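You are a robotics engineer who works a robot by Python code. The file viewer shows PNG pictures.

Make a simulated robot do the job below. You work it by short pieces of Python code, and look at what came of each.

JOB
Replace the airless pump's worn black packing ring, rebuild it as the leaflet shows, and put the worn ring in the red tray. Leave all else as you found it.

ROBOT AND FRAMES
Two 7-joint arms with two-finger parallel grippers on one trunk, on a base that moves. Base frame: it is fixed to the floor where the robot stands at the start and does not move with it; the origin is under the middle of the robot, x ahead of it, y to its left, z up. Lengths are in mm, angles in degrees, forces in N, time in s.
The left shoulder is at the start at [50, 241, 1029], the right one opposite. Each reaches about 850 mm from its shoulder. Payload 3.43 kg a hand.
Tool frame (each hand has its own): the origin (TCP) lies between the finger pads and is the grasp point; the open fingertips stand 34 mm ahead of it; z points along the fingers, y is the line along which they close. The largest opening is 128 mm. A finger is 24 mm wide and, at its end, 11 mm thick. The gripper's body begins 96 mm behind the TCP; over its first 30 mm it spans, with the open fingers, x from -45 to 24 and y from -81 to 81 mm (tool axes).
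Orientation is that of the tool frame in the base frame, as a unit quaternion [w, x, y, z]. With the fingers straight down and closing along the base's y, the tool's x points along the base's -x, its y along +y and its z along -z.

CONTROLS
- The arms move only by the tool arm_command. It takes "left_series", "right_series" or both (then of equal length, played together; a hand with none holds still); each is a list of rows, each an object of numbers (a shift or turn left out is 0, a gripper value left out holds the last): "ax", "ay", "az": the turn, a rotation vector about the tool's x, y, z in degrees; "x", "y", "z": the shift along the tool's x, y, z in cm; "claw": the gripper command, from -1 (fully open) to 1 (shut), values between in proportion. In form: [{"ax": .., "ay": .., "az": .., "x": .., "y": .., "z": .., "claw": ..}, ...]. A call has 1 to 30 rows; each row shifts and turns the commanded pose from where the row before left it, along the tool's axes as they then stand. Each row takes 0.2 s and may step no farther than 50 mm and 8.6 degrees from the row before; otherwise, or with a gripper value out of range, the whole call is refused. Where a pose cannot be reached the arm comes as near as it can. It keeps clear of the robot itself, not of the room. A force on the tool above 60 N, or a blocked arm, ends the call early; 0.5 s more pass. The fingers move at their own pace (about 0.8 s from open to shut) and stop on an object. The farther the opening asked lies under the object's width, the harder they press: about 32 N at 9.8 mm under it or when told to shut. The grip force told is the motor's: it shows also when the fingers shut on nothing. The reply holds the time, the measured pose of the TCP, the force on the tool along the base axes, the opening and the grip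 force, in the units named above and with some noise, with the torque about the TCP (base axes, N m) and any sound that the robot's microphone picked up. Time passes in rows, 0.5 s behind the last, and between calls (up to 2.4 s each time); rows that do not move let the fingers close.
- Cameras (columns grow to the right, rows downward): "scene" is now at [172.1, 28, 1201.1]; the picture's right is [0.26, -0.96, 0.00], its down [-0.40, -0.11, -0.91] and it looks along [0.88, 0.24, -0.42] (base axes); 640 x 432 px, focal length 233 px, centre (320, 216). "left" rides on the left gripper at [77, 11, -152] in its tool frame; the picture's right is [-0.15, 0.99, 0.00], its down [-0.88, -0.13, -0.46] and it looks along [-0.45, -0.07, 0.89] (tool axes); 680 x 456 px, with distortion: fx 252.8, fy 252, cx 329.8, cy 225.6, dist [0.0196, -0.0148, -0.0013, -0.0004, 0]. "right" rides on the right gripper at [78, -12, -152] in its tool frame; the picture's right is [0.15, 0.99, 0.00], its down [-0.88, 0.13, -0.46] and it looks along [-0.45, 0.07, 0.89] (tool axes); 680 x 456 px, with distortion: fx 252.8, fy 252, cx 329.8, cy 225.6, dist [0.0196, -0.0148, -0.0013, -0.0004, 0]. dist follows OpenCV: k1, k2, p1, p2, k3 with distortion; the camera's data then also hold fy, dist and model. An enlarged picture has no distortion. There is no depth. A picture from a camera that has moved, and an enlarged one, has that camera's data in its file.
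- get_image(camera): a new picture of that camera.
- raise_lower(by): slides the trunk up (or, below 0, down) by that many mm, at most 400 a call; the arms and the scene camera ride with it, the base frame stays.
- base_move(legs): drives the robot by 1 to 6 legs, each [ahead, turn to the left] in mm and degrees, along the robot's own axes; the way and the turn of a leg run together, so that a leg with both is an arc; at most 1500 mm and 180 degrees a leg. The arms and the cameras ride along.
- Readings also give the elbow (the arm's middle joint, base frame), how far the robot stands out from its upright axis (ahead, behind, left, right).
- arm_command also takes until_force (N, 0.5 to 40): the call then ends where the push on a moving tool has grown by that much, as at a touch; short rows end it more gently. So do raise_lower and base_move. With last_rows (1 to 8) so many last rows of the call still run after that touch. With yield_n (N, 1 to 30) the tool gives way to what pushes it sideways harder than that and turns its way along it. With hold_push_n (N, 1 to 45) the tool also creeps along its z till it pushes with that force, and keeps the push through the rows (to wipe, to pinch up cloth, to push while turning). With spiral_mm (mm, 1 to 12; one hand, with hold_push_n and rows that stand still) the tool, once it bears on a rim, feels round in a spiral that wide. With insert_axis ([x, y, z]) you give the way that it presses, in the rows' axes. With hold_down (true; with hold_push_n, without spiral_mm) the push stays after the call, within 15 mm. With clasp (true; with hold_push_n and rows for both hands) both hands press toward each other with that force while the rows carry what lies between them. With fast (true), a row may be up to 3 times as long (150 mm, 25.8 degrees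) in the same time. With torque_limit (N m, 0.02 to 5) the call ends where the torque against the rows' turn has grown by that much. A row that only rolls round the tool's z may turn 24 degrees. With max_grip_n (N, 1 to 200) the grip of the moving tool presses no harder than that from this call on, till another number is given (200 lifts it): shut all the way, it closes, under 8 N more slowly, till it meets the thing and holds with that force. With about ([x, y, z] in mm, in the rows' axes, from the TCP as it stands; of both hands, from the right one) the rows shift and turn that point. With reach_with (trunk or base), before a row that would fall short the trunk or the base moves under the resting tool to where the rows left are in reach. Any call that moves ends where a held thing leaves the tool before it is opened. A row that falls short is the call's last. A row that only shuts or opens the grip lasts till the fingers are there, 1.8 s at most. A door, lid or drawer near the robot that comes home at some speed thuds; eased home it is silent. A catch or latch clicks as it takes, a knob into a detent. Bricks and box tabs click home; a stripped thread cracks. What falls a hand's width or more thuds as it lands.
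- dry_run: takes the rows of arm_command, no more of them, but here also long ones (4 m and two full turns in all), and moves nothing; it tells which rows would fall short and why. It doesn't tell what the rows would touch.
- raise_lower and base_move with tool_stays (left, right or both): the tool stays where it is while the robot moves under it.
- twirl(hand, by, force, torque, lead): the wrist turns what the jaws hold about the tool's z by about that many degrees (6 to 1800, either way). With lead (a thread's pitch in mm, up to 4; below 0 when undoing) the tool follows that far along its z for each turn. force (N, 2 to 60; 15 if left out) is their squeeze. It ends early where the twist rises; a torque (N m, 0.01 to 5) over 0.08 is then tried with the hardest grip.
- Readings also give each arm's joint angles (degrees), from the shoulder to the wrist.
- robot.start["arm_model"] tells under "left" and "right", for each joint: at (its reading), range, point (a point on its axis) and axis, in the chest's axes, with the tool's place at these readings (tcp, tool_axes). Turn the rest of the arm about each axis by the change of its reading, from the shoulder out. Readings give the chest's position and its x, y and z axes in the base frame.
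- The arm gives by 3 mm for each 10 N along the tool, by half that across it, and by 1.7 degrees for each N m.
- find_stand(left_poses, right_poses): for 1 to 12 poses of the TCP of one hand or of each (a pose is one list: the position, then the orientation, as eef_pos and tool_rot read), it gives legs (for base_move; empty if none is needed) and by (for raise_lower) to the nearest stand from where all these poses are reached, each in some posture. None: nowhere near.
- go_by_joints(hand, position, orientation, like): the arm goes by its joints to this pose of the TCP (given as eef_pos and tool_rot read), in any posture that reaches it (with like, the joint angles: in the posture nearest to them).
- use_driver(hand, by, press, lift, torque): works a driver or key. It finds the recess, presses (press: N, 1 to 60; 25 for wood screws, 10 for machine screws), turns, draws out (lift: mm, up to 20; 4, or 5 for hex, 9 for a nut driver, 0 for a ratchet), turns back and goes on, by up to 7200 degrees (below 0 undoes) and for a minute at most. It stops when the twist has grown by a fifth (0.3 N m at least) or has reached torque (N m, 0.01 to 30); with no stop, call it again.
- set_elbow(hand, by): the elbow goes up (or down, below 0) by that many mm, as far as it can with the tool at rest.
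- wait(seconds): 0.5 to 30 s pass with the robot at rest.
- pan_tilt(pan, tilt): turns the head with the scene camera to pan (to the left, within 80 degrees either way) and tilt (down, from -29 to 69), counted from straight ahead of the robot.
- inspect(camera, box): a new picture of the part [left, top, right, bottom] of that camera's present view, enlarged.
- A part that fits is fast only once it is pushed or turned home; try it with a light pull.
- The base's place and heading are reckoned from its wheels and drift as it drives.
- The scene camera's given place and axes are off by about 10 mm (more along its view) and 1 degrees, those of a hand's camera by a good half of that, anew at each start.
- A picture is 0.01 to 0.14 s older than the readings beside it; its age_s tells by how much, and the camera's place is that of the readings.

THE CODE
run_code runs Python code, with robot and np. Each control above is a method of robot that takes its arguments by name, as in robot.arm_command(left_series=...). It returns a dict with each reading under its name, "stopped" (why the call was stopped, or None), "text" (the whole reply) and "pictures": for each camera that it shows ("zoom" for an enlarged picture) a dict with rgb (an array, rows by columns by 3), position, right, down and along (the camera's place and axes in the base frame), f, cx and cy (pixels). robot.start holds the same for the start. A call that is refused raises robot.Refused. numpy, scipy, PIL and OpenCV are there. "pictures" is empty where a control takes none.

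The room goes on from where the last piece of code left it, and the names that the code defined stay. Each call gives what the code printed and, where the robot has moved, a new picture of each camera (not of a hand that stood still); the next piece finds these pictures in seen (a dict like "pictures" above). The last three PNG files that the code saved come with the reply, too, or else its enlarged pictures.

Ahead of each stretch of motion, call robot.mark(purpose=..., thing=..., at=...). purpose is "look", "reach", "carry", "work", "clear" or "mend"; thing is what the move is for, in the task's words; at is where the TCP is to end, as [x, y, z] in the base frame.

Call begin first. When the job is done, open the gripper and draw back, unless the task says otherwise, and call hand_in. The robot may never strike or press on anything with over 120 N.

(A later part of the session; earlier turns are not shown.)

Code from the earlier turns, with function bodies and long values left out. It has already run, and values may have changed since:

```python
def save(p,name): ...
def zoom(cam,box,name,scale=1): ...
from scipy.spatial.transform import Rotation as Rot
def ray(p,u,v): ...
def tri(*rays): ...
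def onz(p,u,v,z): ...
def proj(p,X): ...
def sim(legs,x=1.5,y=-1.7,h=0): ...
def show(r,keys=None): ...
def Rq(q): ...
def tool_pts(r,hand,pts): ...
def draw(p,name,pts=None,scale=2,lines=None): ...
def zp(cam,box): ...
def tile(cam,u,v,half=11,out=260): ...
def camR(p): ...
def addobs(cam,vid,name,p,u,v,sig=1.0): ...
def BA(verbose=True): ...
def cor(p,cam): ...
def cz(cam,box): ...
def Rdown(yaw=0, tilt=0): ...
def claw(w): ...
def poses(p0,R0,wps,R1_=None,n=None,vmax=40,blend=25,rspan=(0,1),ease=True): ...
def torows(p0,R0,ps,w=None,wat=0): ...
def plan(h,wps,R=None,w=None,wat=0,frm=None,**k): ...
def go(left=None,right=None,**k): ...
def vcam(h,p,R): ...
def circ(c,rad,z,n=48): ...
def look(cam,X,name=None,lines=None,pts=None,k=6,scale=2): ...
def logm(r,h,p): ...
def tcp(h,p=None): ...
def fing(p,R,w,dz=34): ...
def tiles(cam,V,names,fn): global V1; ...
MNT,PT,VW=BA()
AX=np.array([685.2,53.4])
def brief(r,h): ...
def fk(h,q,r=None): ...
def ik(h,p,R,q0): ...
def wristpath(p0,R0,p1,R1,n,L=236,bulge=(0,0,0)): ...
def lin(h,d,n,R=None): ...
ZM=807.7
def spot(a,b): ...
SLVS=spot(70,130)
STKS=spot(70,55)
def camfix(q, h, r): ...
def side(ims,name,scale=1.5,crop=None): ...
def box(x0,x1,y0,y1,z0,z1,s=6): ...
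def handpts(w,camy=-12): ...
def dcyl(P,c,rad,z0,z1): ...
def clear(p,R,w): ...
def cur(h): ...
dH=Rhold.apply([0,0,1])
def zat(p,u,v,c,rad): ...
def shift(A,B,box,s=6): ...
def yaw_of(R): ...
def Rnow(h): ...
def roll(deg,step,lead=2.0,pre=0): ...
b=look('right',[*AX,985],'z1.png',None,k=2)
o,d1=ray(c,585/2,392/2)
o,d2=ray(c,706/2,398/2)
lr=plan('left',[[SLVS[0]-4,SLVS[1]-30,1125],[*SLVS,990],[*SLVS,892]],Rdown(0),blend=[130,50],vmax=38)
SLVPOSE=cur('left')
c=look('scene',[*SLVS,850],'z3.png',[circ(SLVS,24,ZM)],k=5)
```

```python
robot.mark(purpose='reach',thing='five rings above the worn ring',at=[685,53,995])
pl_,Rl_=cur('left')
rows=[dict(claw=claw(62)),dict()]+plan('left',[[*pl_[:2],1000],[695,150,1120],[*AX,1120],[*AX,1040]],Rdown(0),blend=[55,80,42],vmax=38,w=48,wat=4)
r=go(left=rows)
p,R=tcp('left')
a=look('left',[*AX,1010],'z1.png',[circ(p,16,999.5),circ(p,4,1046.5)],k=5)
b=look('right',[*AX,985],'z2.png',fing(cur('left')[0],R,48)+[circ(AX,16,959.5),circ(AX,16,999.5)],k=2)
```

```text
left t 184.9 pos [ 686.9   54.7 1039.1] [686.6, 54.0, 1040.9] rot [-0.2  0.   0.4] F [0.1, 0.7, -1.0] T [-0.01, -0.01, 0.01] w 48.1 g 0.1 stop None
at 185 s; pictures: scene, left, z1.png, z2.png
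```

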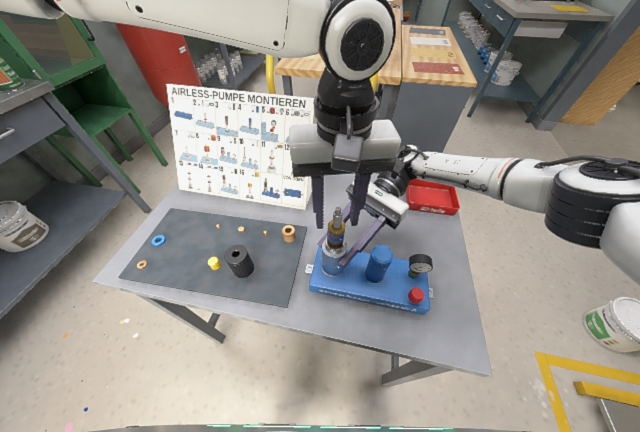

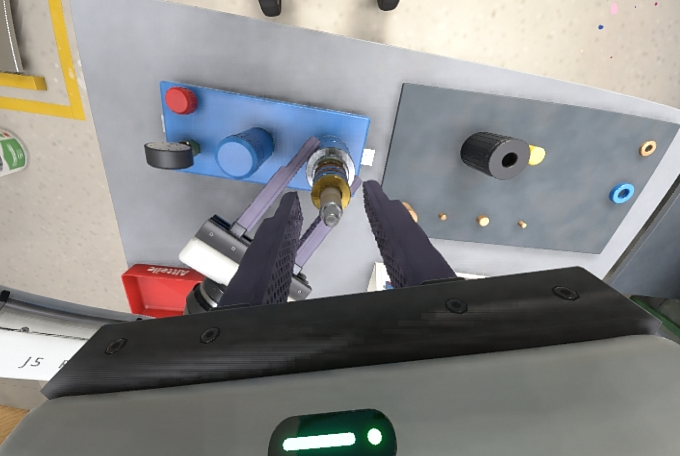

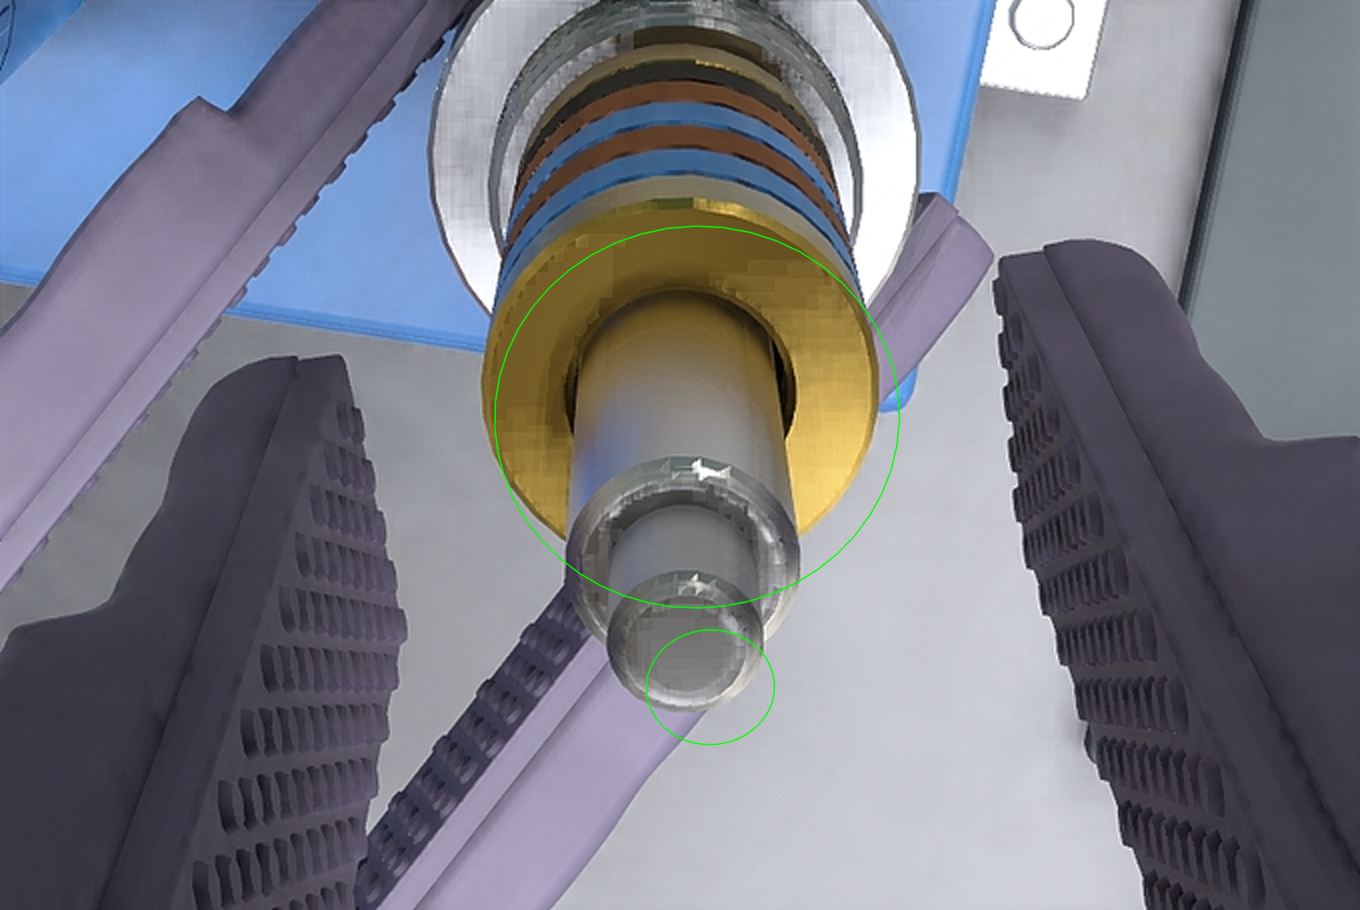

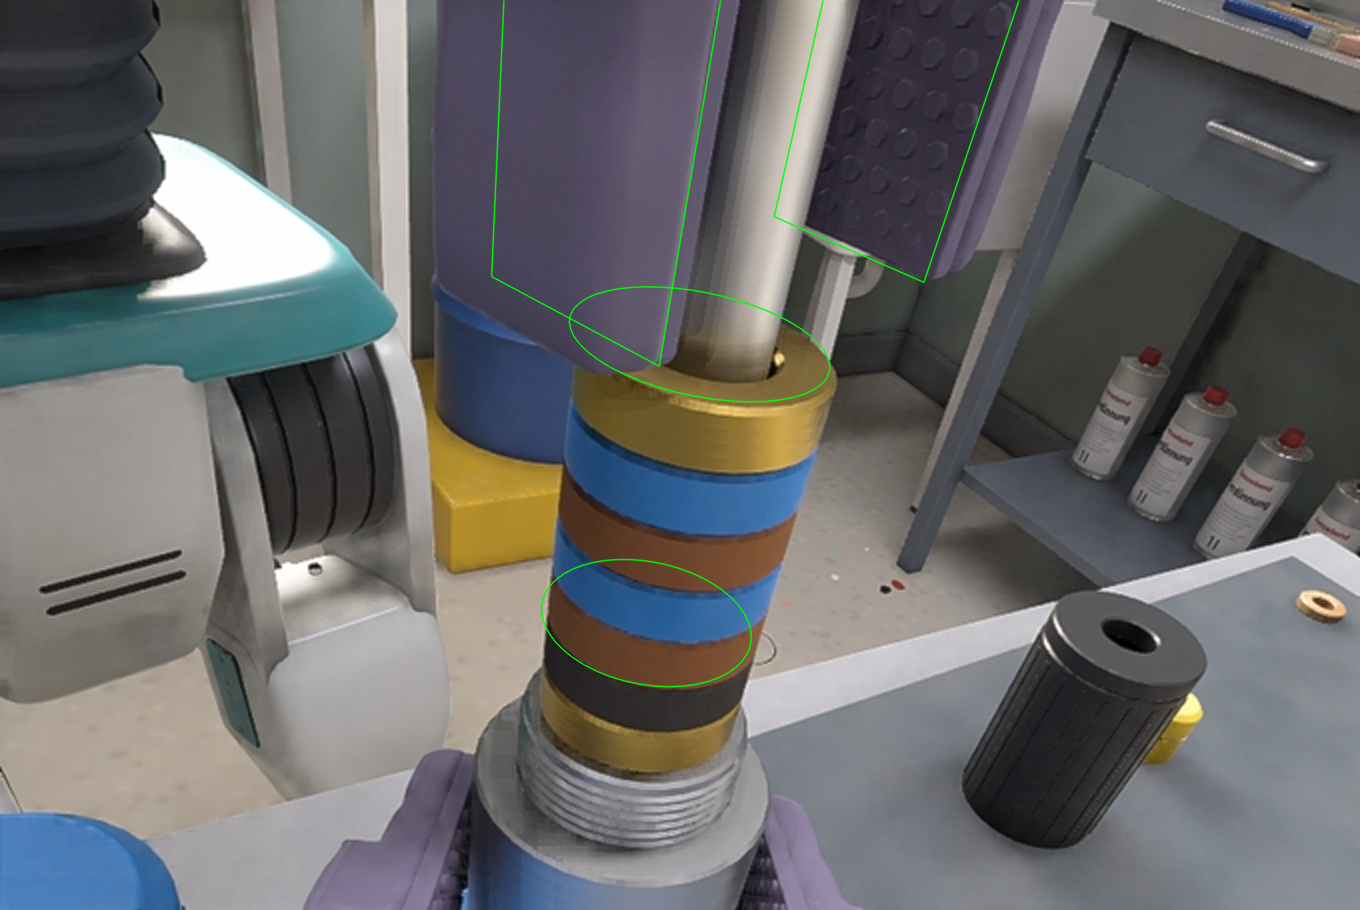

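```python
rows=lin('left',[-1.5,-1.1,-28],2)+lin('left',[0,0,-12],1)+lin('left',[0,0,-5.3],1)
rows[1]['claw']=claw(40)
r=go(left=rows)
p,R=tcp('left'); pc=cur('left')[0]
a=look('left',[*AX,1000],'z1.png',[circ(p,16,999.5+p[2]-pc[2])],k=5)
b=look('right',[*AX,965],'z2.png',fing(pc,R,40)+[circ(AX,16,959.5)],k=3.5)
c=look('scene',[*AX,970],'z3.png',fing(pc,R,40)+[circ(AX,16,959.5)],k=6)
```

```text
left t 186.1 pos [686.6  52.4 993.8] [685.0, 52.4, 993.6] rot [-0.4 -0.1  0.4] F [0.7, -0.1, -0.2] T [-0.01, 0.04, 0.03] w 40.2 g 0.0 stop None
at 186 s; pictures: scene, left, z1.png, z2.png, z3.png
```

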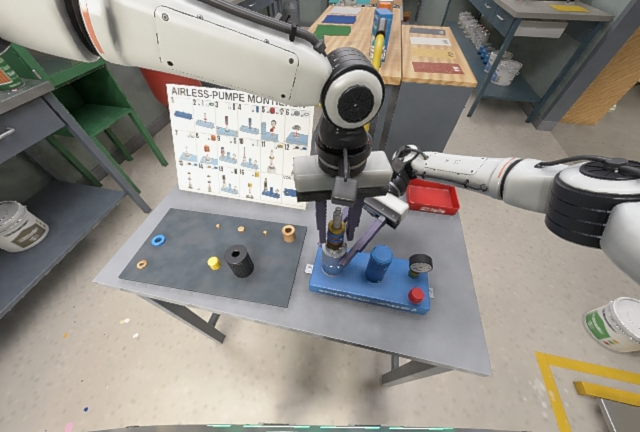

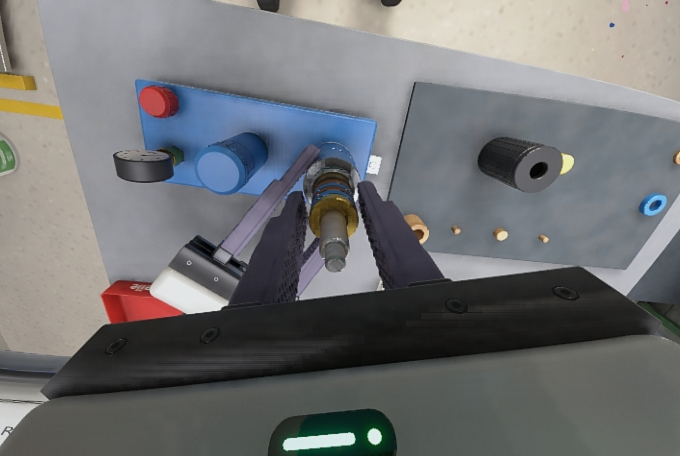

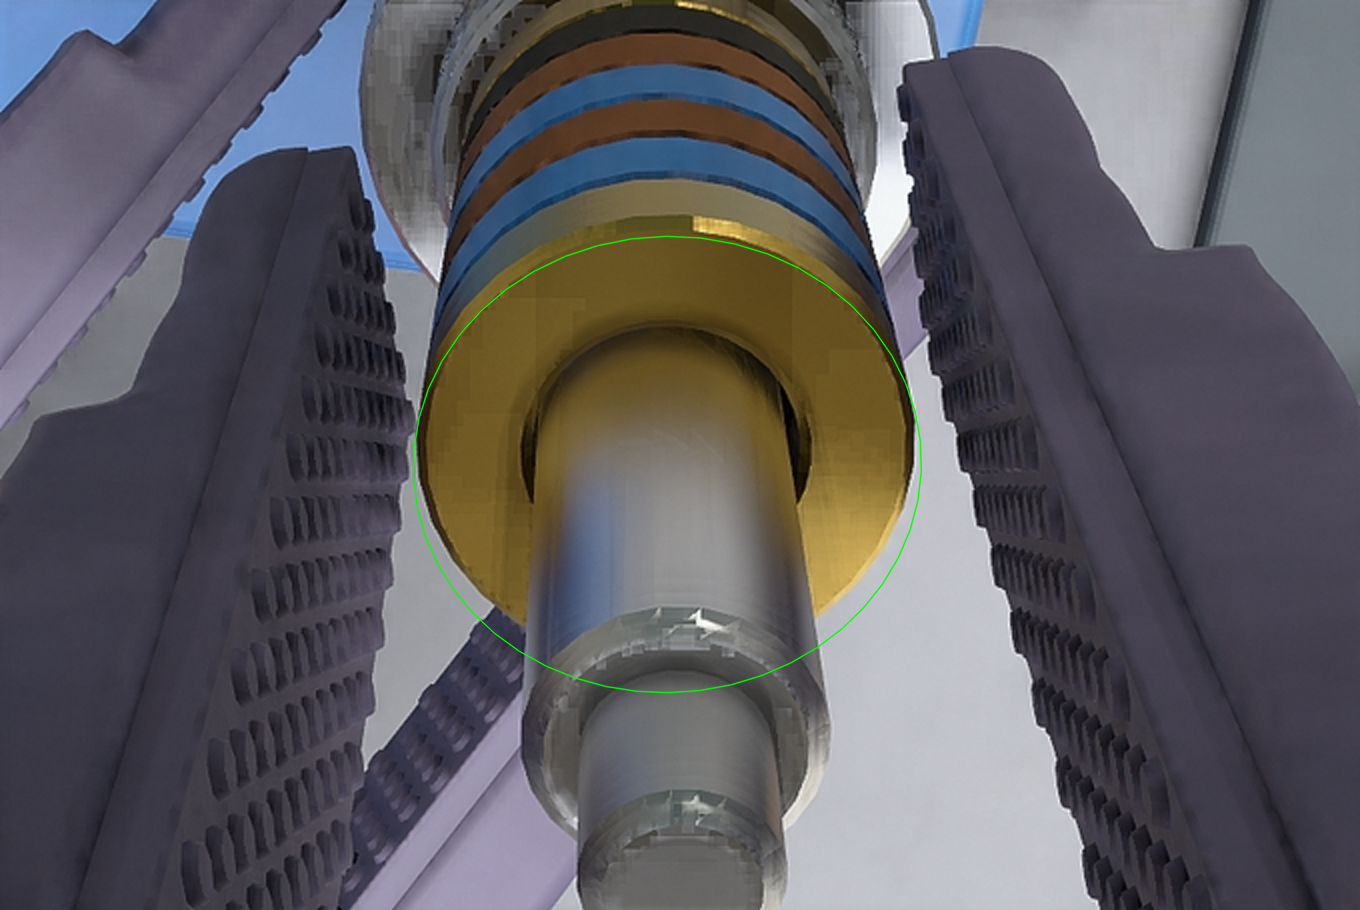

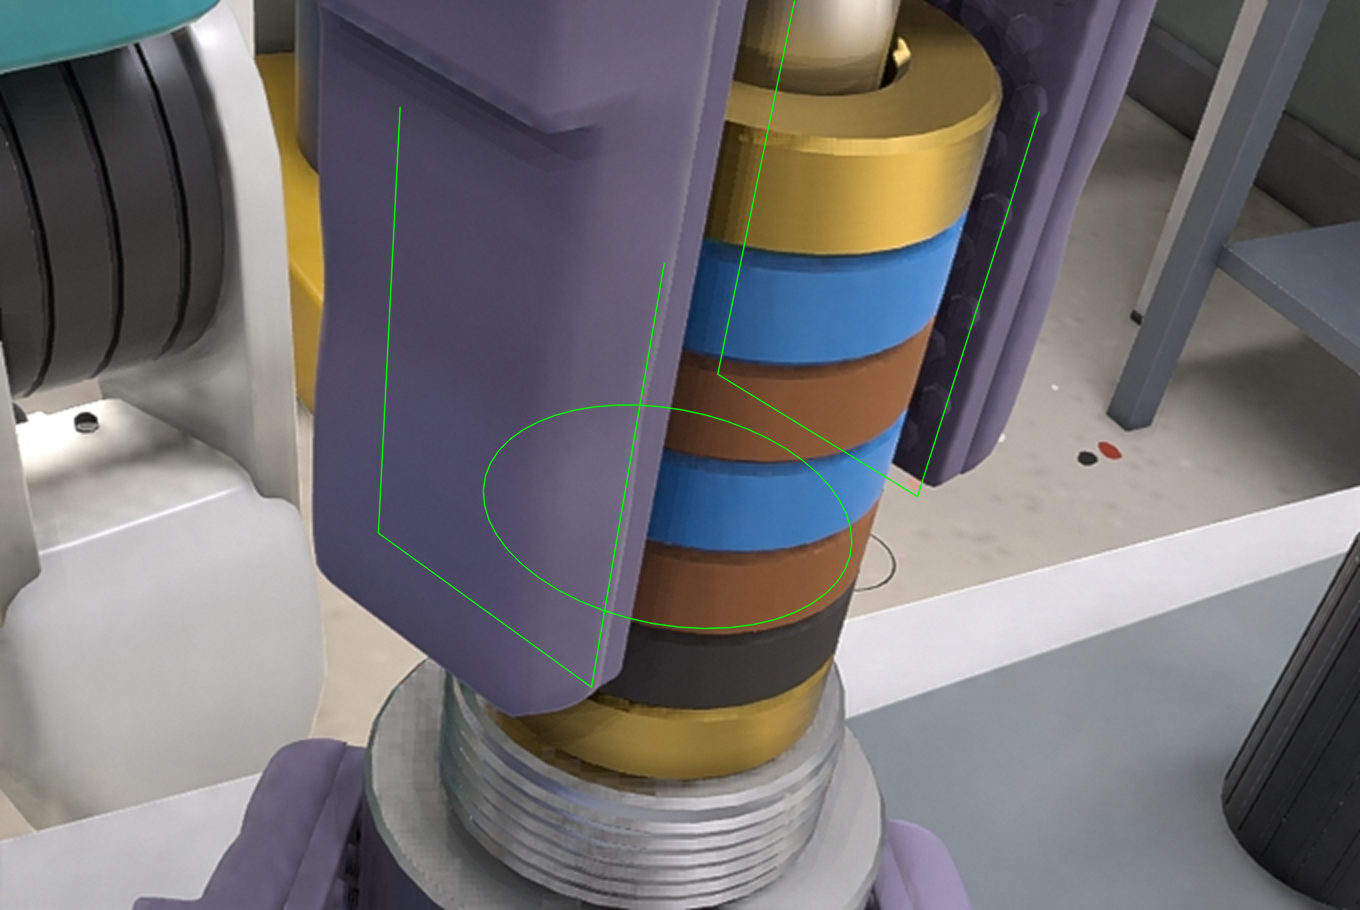

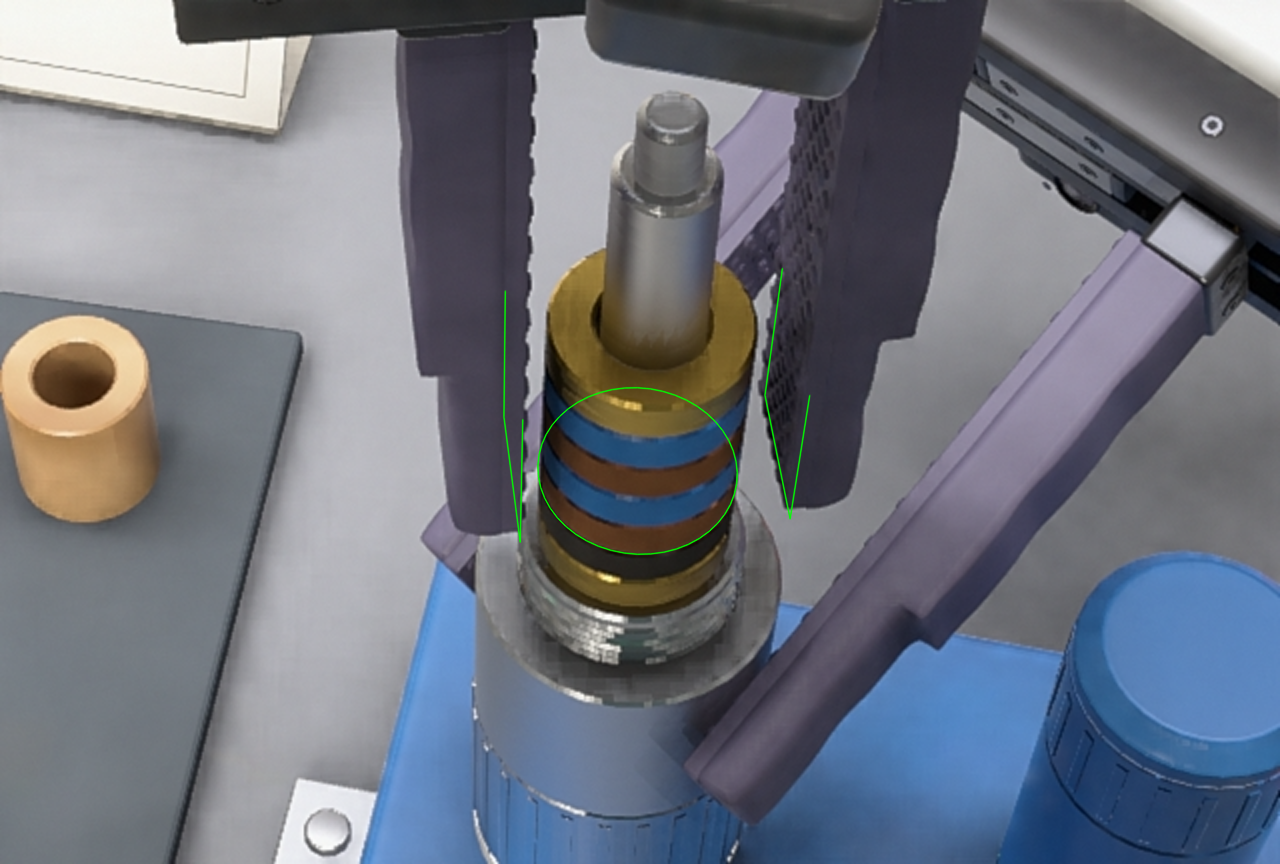

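```python
rows=lin('left',[-0.9,0,1.6],1)+[dict(claw=1.0)]
r=go(left=rows); STKGRIP=cur('left')
robot.mark(purpose='carry',thing='five rings above the worn ring',at=[*STKS.round().tolist(),844])
r=go(left=lin('left',[0,0,4],1)+lin('left',[0,0,16],2))
b=look('right',[*AX,975],'z2.png',None,k=2.5)
c=look('scene',[*AX,980],'z3.png',None,k=6)
```

```text
left t 187.0 pos [684.1  52.9 996.2] [683.7, 53.8, 996.2] rot [-0.3  0.1  0.4] F [0.0, -0.1, -0.3] T [-0.04, 0.01, 0.01] w 30.7 g 32.3 stop None
left t 188.1 pos [ 682.4   53.9 1015.6] [682.9, 53.6, 1015.8] rot [-0.3 -0.   0.4] F [0.4, -0.8, -0.5] T [-0.01, 0.01, 0.03] w 30.7 g 31.7 stop None
at 188 s; pictures: scene, left, z2.png, z3.png
```

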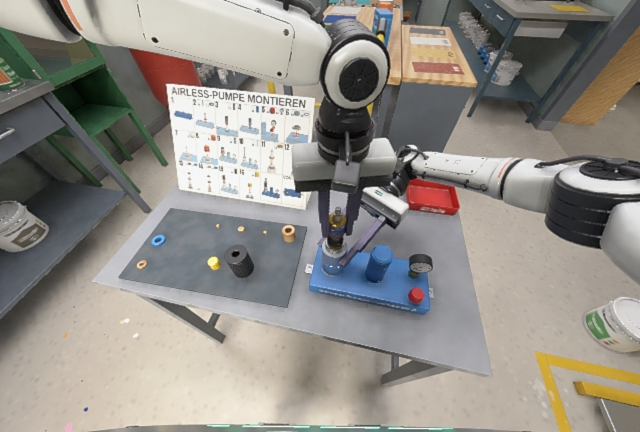

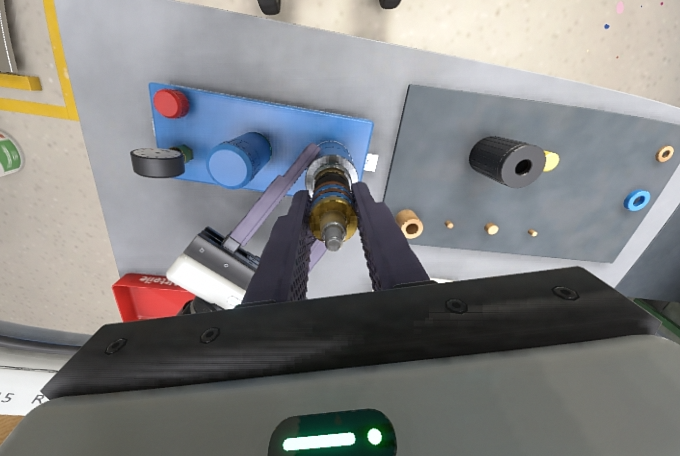

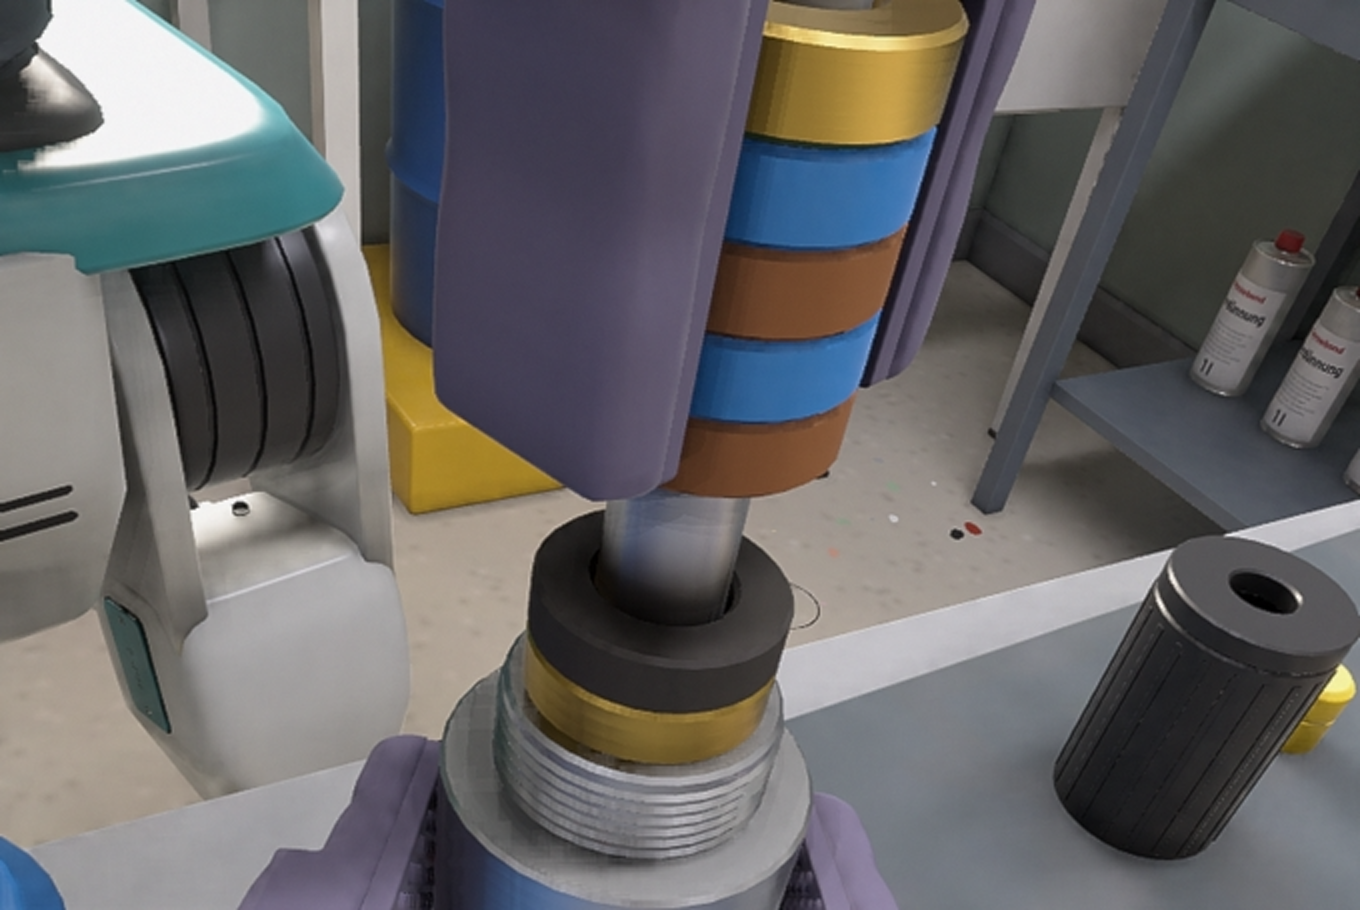

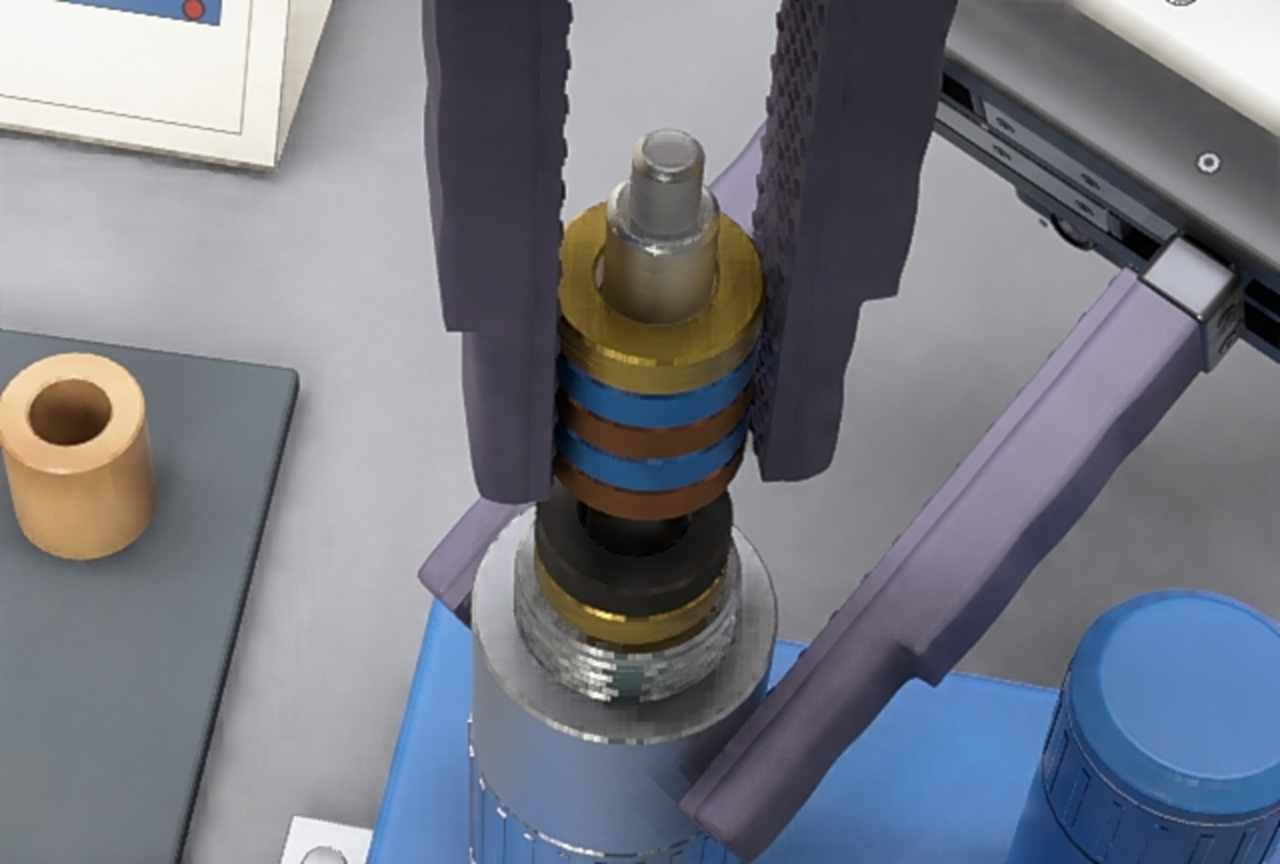

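```python
from scipy.spatial import cKDTree
def rows2poses(p,R,rows):
    out=[]
    for x in rows:
        p=p+R.apply([x.get('x',0)*10,x.get('y',0)*10,x.get('z',0)*10]); R=R*Rot.from_rotvec(np.radians([x.get('ax',0),x.get('ay',0),x.get('az',0)])); out.append((p,R))
    return out
def pad(a,b):
    n=max(len(a),len(b)); return a+[dict() for _ in range(n-len(a))], b+[dict() for _ in range(n-len(b))]
def gap(lr,rr,wl,wr):
    A=rows2poses(*cur('left'),lr);B=rows2poses(*cur('right'),rr); HL=handpts(wl,12);HR=handpts(wr,-12)
    return [int(cKDTree(p+R.apply(HL)).query(q+Q.apply(HR))[0].min()) for (p,R),(q,Q) in zip(A,B)]
STKS=np.array([688.,190.])
pl_,Rl_=cur('left')
up=[dict(z=0)]*0
ps=[(pl_+[1.0*min(1,i/2),0,dz],Rl_) for i,dz in ((1,10),(2,28),(3,47),(4,66))]
ps+=poses(ps[-1][0],Rl_,[[ps[-1][0][0],ps[-1][0][1],1112],[STKS[0],STKS[1]-5,1105],[*STKS,853]],Rdown(0),blend=[22,60],vmax=32)
lr=torows(pl_,Rl_,ps)
pr_,Rr_=cur('right')
ps2=[(pr_,Rr_),(pr_,Rr_)]+[(pr_-dH*d,Rr_) for d in (10,32)]
ps2+=poses(ps2[-1][0],Rr_,[pr_-dH*90,[735,-100,1110]],Rdown(-10),n=len(lr)-4,blend=50,rspan=(0.15,1))
rr=torows(pr_,Rr_,ps2,w=62)
for x in rr[8:]: x['claw']=claw(48)
print(len(lr),len(rr),max(np.linalg.norm([x['ax'],x['ay'],x['az']]) for x in rr),gap(lr,rr,32,62))
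print([(round(clear(p,R,62)['filt']),round(dcyl(p+R.apply(handpts(62)),AX,26,840,1047))) for p,R in ps2])
print([p.round().tolist() for p,R in ps])
print(robot.dry_run(left_series=lr,right_series=rr)['text'])
```

```text
19 19 7.014861504769332 [53, 70, 83, 103, 108, 127, 141, 145, 153, 160, 161, 145, 132, 127, 132, 141, 154, 169, 177]
[(7, 5), (7, 5), (7, 5), (7, 8), (7, 10), (11, 18), (12, 29), (12, 37), (21, 44), (34, 49), (48, 52), (63, 54), (79, 58), (94, 63), (111, 69), (124, 76), (137, 85), (146, 92), (149, 95)]
[[683.0, 54.0, 1026.0], [684.0, 54.0, 1044.0], [684.0, 54.0, 1063.0], [684.0, 54.0, 1082.0], [684.0, 54.0, 1091.0], [684.0, 62.0, 1108.0], [685.0, 91.0, 1110.0], [686.0, 121.0, 1108.0], [687.0, 150.0, 1104.0], [688.0, 174.0, 1087.0], [688.0, 185.0, 1060.0], [688.0, 186.0, 1030.0], [688.0, 187.0, 1001.0], [688.0, 188.0, 971.0], [688.0, 188.0, 942.0], [688.0, 189.0, 912.0], [688.0, 189.0, 883.0], [688.0, 190.0, 862.0], [688.0, 190.0, 853.0]]
every row is in reach
at 188 s; pictures: scene
```

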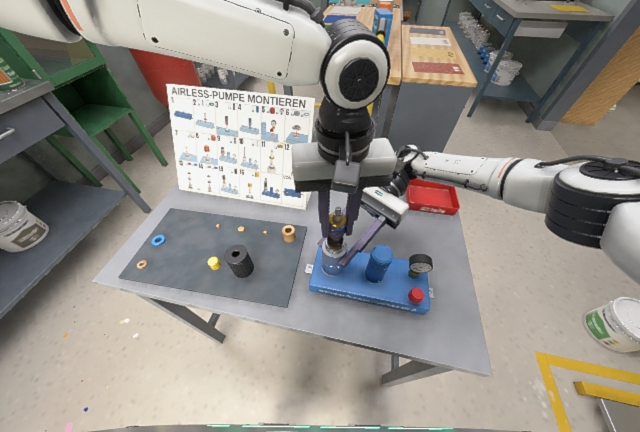

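```python
r=go(left=lr,right=rr); print(r['right_joint angles'])
r=go(left=[dict(z=0.2)]*7,until_force=2.5)
STKPOSE=cur('left'); print(STKPOSE[0])
p,R=tcp('left')
STKIMG=look('left',[p[0],p[1],p[2]-10],'z1.png',[circ(p,16,p[2]+3)],k=5)
c=look('scene',[*STKS,830],'z3.png',[circ(STKS,16,ZM)],k=6)
b=look('right',[*AX,985],'z2.png',[circ(AX,16,959.3),circ(AX,4,1046.5)],k=4)
```

```text
left t 192.3 pos [690.  193.2 852.8] [690.7, 191.7, 852.5] rot [-0.1  0.4 -0. ] F [-0.2, 0.0, -0.8] T [-0.02, 0.01, 0.0] w 30.7 g 32.1 stop None
right t 192.3 pos [ 733.2  -99.3 1110.5] [735.1, -99.7, 1110.3] rot [  0.1  -0.1 -10.1] F [0.1, 0.0, -0.6] T [0.02, 0.02, 0.01] w 48.5 g 0.0 stop None
[123.0, 34.3, -113.1, 94.4, -63.3, 85.2, -122.1]
left t 193.9 pos [689.  191.3 844.2] [691.2, 191.6, 844.8] rot [-0.2  0.4 -0.1] F [-0.9, 0.5, 0.4] T [-0.01, -0.01, -0.02] w 30.7 g 31.9 stop stopped in row 6 (left hand): the force on the tool changed by as much as was asked; the commanded pose now lies on the row's line, as far along as the tool got
    ["stopped in row 6 (left hand): the force on the tool changed by as much as was asked; the commanded pose now lies on the row's line, as far along as the tool got"]
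[690.7560488  191.53160368 844.67160507]
at 194 s; pictures: scene, right, left, z1.png, z3.png, z2.png
```

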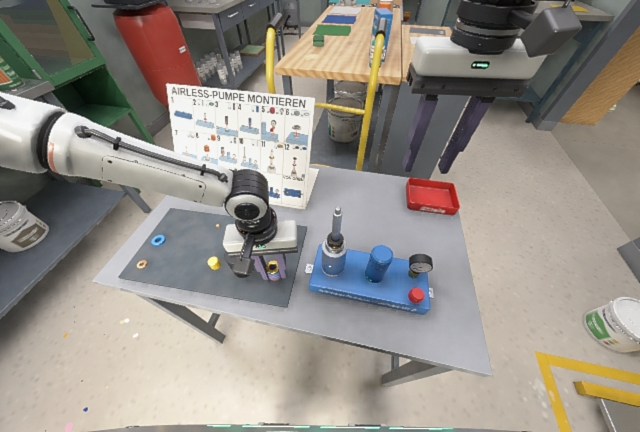

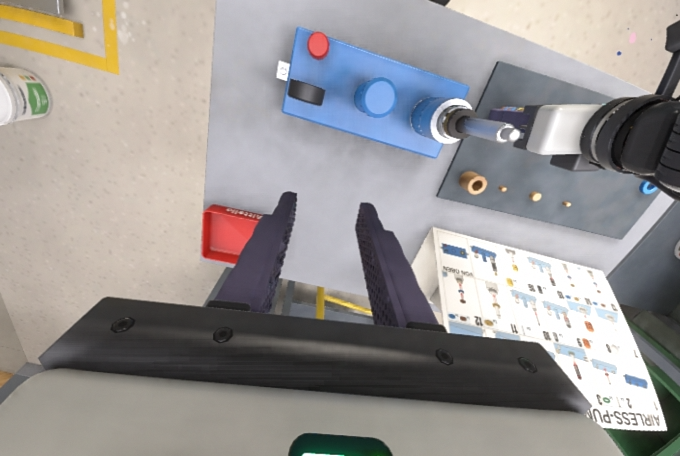

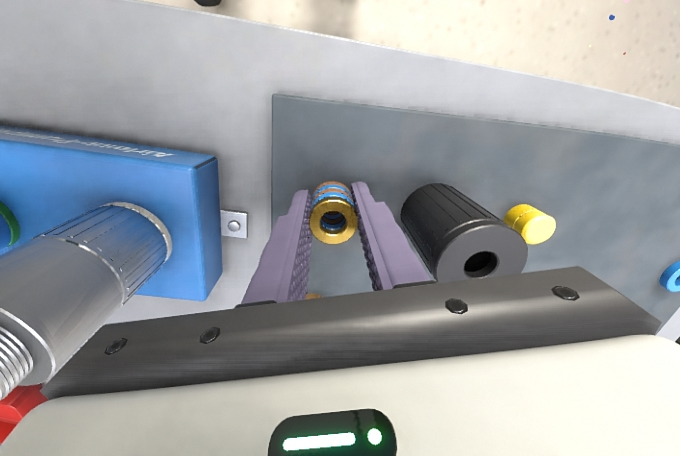

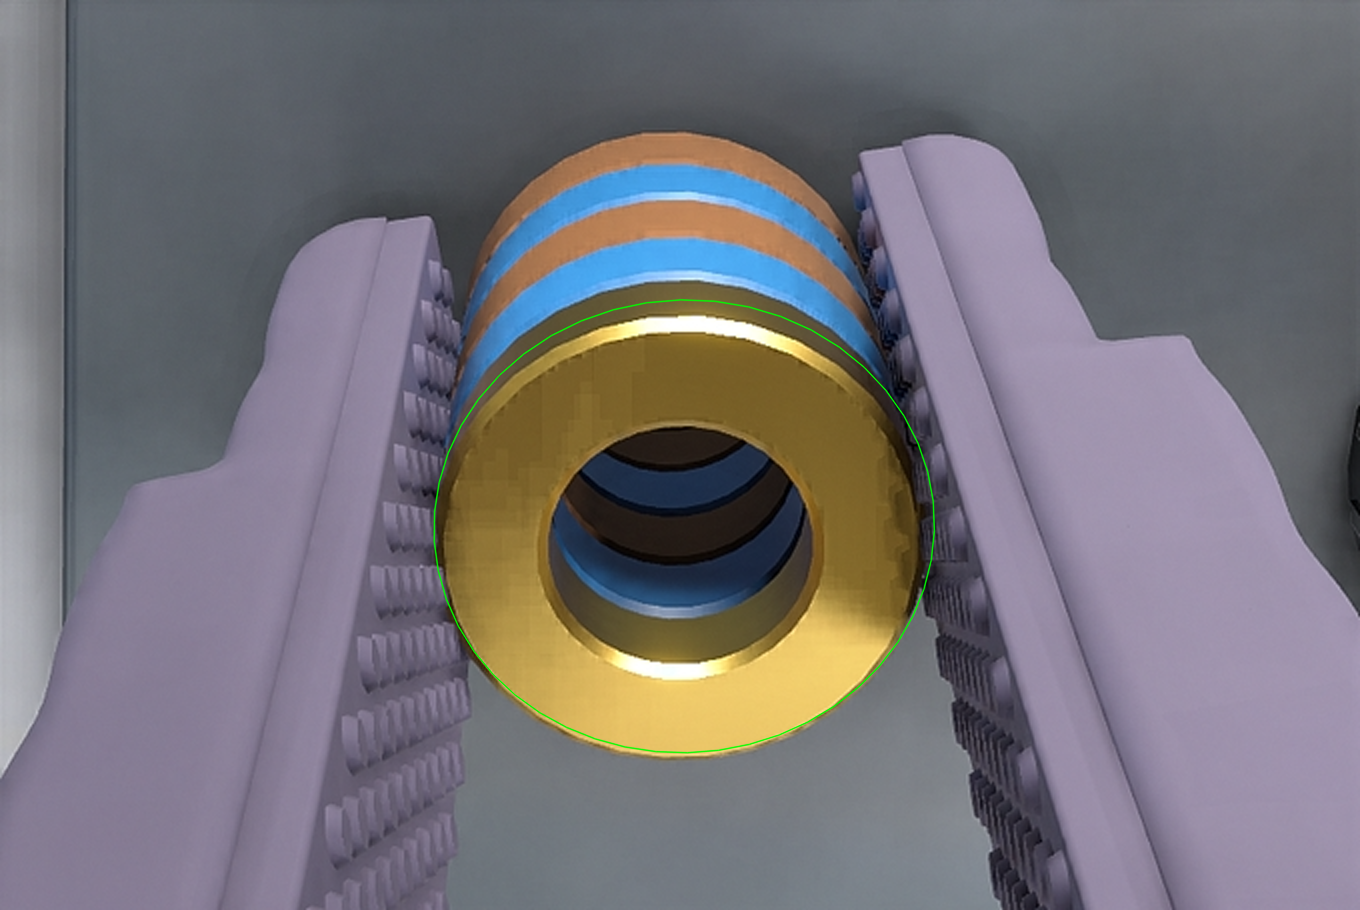

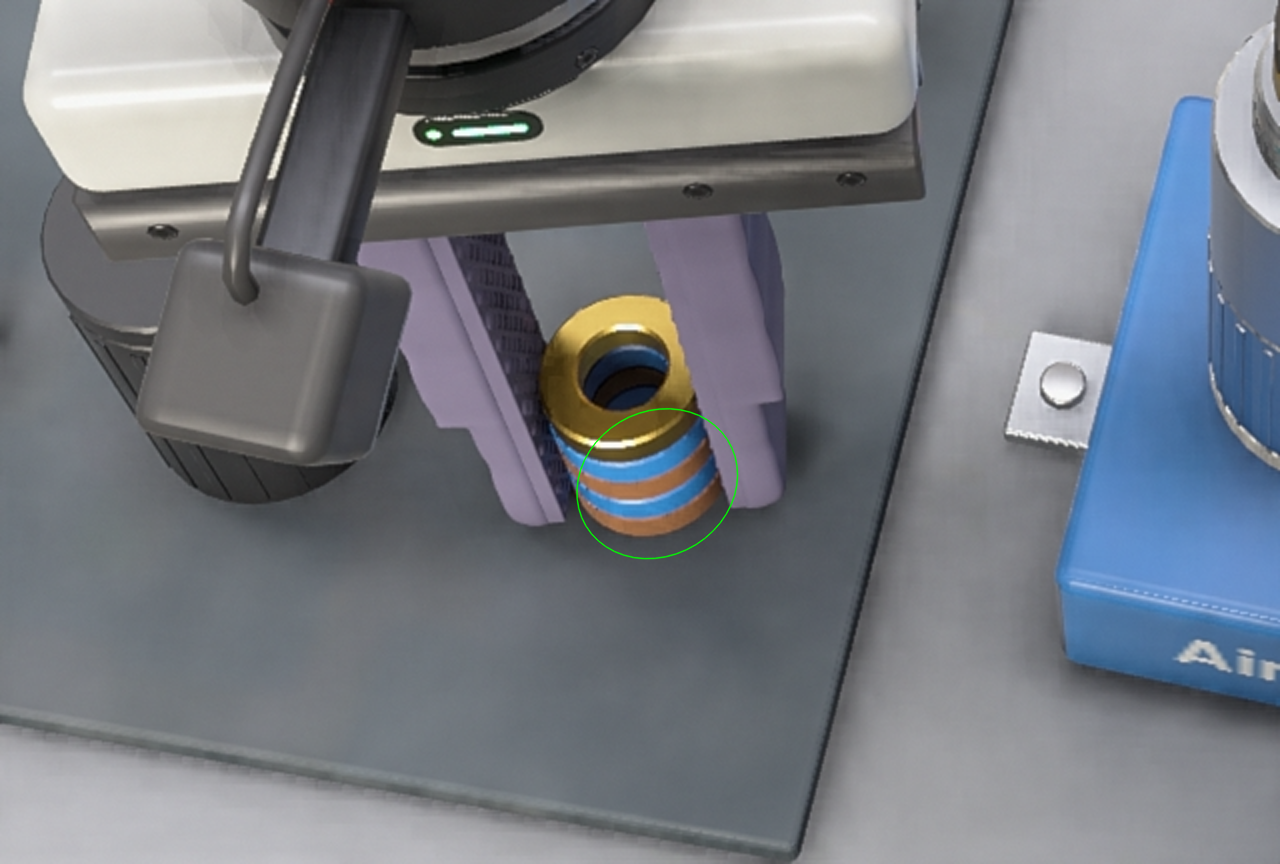

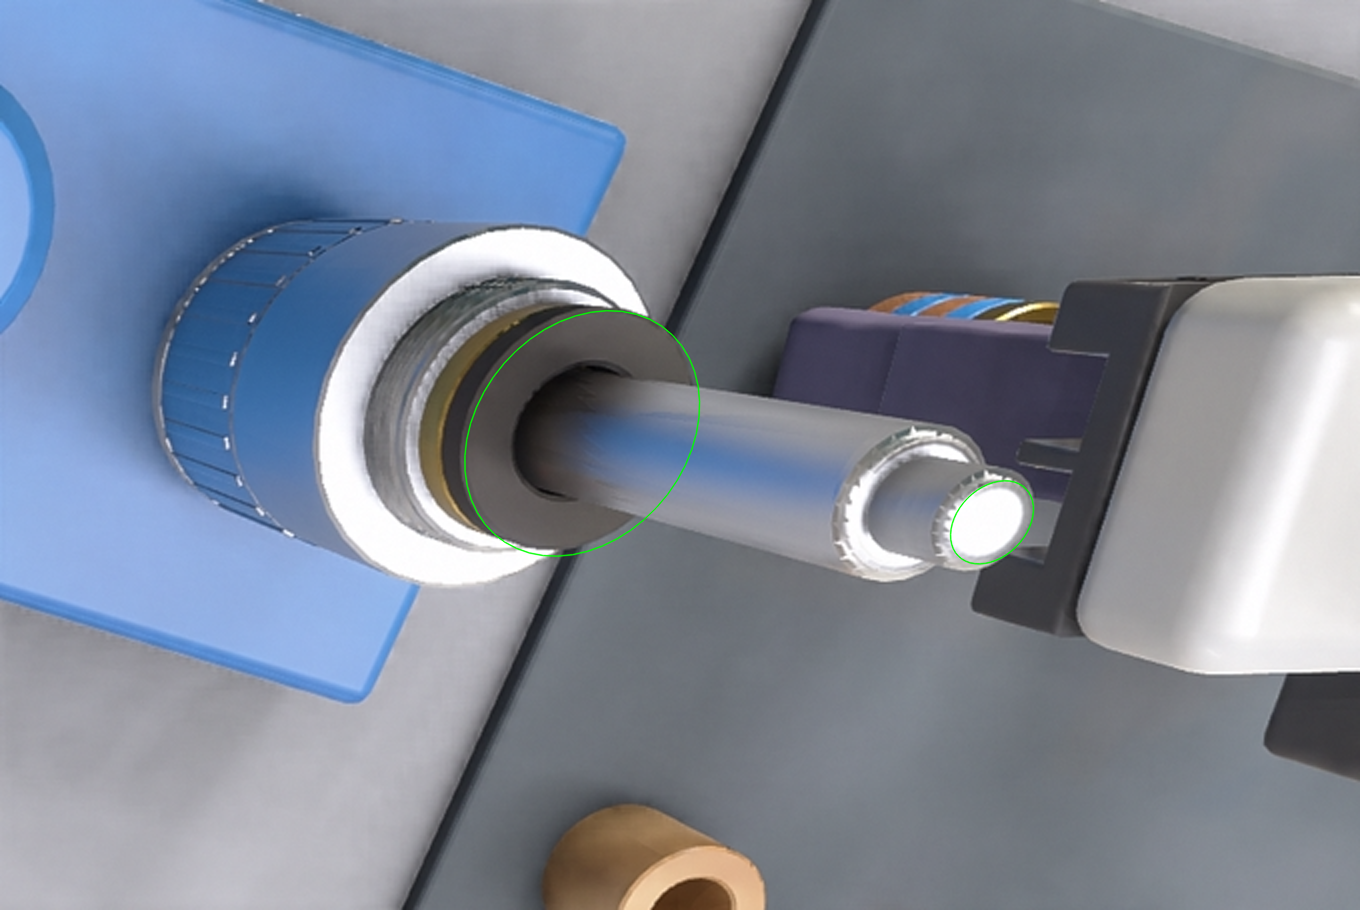

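```python
BL=PT['blue'][:2].copy()
pl_,Rl_=cur('left'); pr_,Rr_=cur('right')
lr=[dict(claw=claw(42)),dict()]+plan('left',[[*pl_[:2],965],[*BL,960],[*BL,872]],Rdown(0),blend=[40,70],vmax=36,w=50,wat=5)
rr=[dict() for _ in range(6)]+plan('right',[[*AX,1108],[*AX,1003]],Rdown(-10),blend=20,n=len(lr)-6)
print(len(lr),gap(lr,rr,48,48),[ (int(dcyl(p+R.apply(handpts(48)),AX,8,840,1047))) for p,R in rows2poses(pr_,Rr_,rr)],[ (int(dcyl(p+R.apply(handpts(46,12)),SLVPOSE[0][:2],24.5,800,883))) for p,R in rows2poses(pl_,Rl_,lr)])
dr=robot.dry_run(left_series=lr,right_series=rr)['text'];print(dr)
if dr.startswith('every') and min(gap(lr,rr,48,48))>40:
    robot.mark(purpose='reach',thing='worn black packing ring',at=[685,53,987])
    r=go(left=lr,right=rr)
    p,R=tcp('left'); pc=cur('left')[0]
    a=look('left',[*BL,816],'z1.png',[circ(p,16,816+p[2]-pc[2])],k=5)
    p2,R2_=tcp('right'); pc2=cur('right')[0]
    b=look('right',[*AX,965],'z2.png',[circ(p2,16,959.3+p2[2]-pc2[2])]+fing(p2,R2_,48),k=5)
    c=look('scene',[*AX,965],'z3.png',fing(pc2,R2_,48)+[circ(AX,16,959.3)],k=6)
```

```text
18 [185, 185, 180, 172, 166, 166, 176, 190, 197, 206, 217, 228, 238, 259, 286, 301, 304, 304] [117, 117, 117, 117, 117, 117, 110, 92, 68, 46, 30, 27, 25, 15, 15, 15, 15, 15] [10, 10, 10, 10, 16, 35, 47, 46, 46, 46, 61, 88, 120, 153, 179, 187, 174, 168]
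every row is in reach
left t 198.3 pos [815.8 499.9 874. ] [816.5, 498.7, 874.1] rot [ 0.2 -0.  -0.2] F [0.3, 0.6, 0.0] T [0.02, -0.07, 0.0] w 49.8 g 0.0 stop None
right t 198.3 pos [ 686.    54.3 1002.9] [686.6, 53.5, 1002.8] rot [  0.1   0.1 -10.1] F [-0.2, -0.6, -0.8] T [0.04, 0.0, 0.04] w 48.5 g 0.0 stop None
at 198 s; pictures: scene, right, left, z1.png, z2.png, z3.png
```

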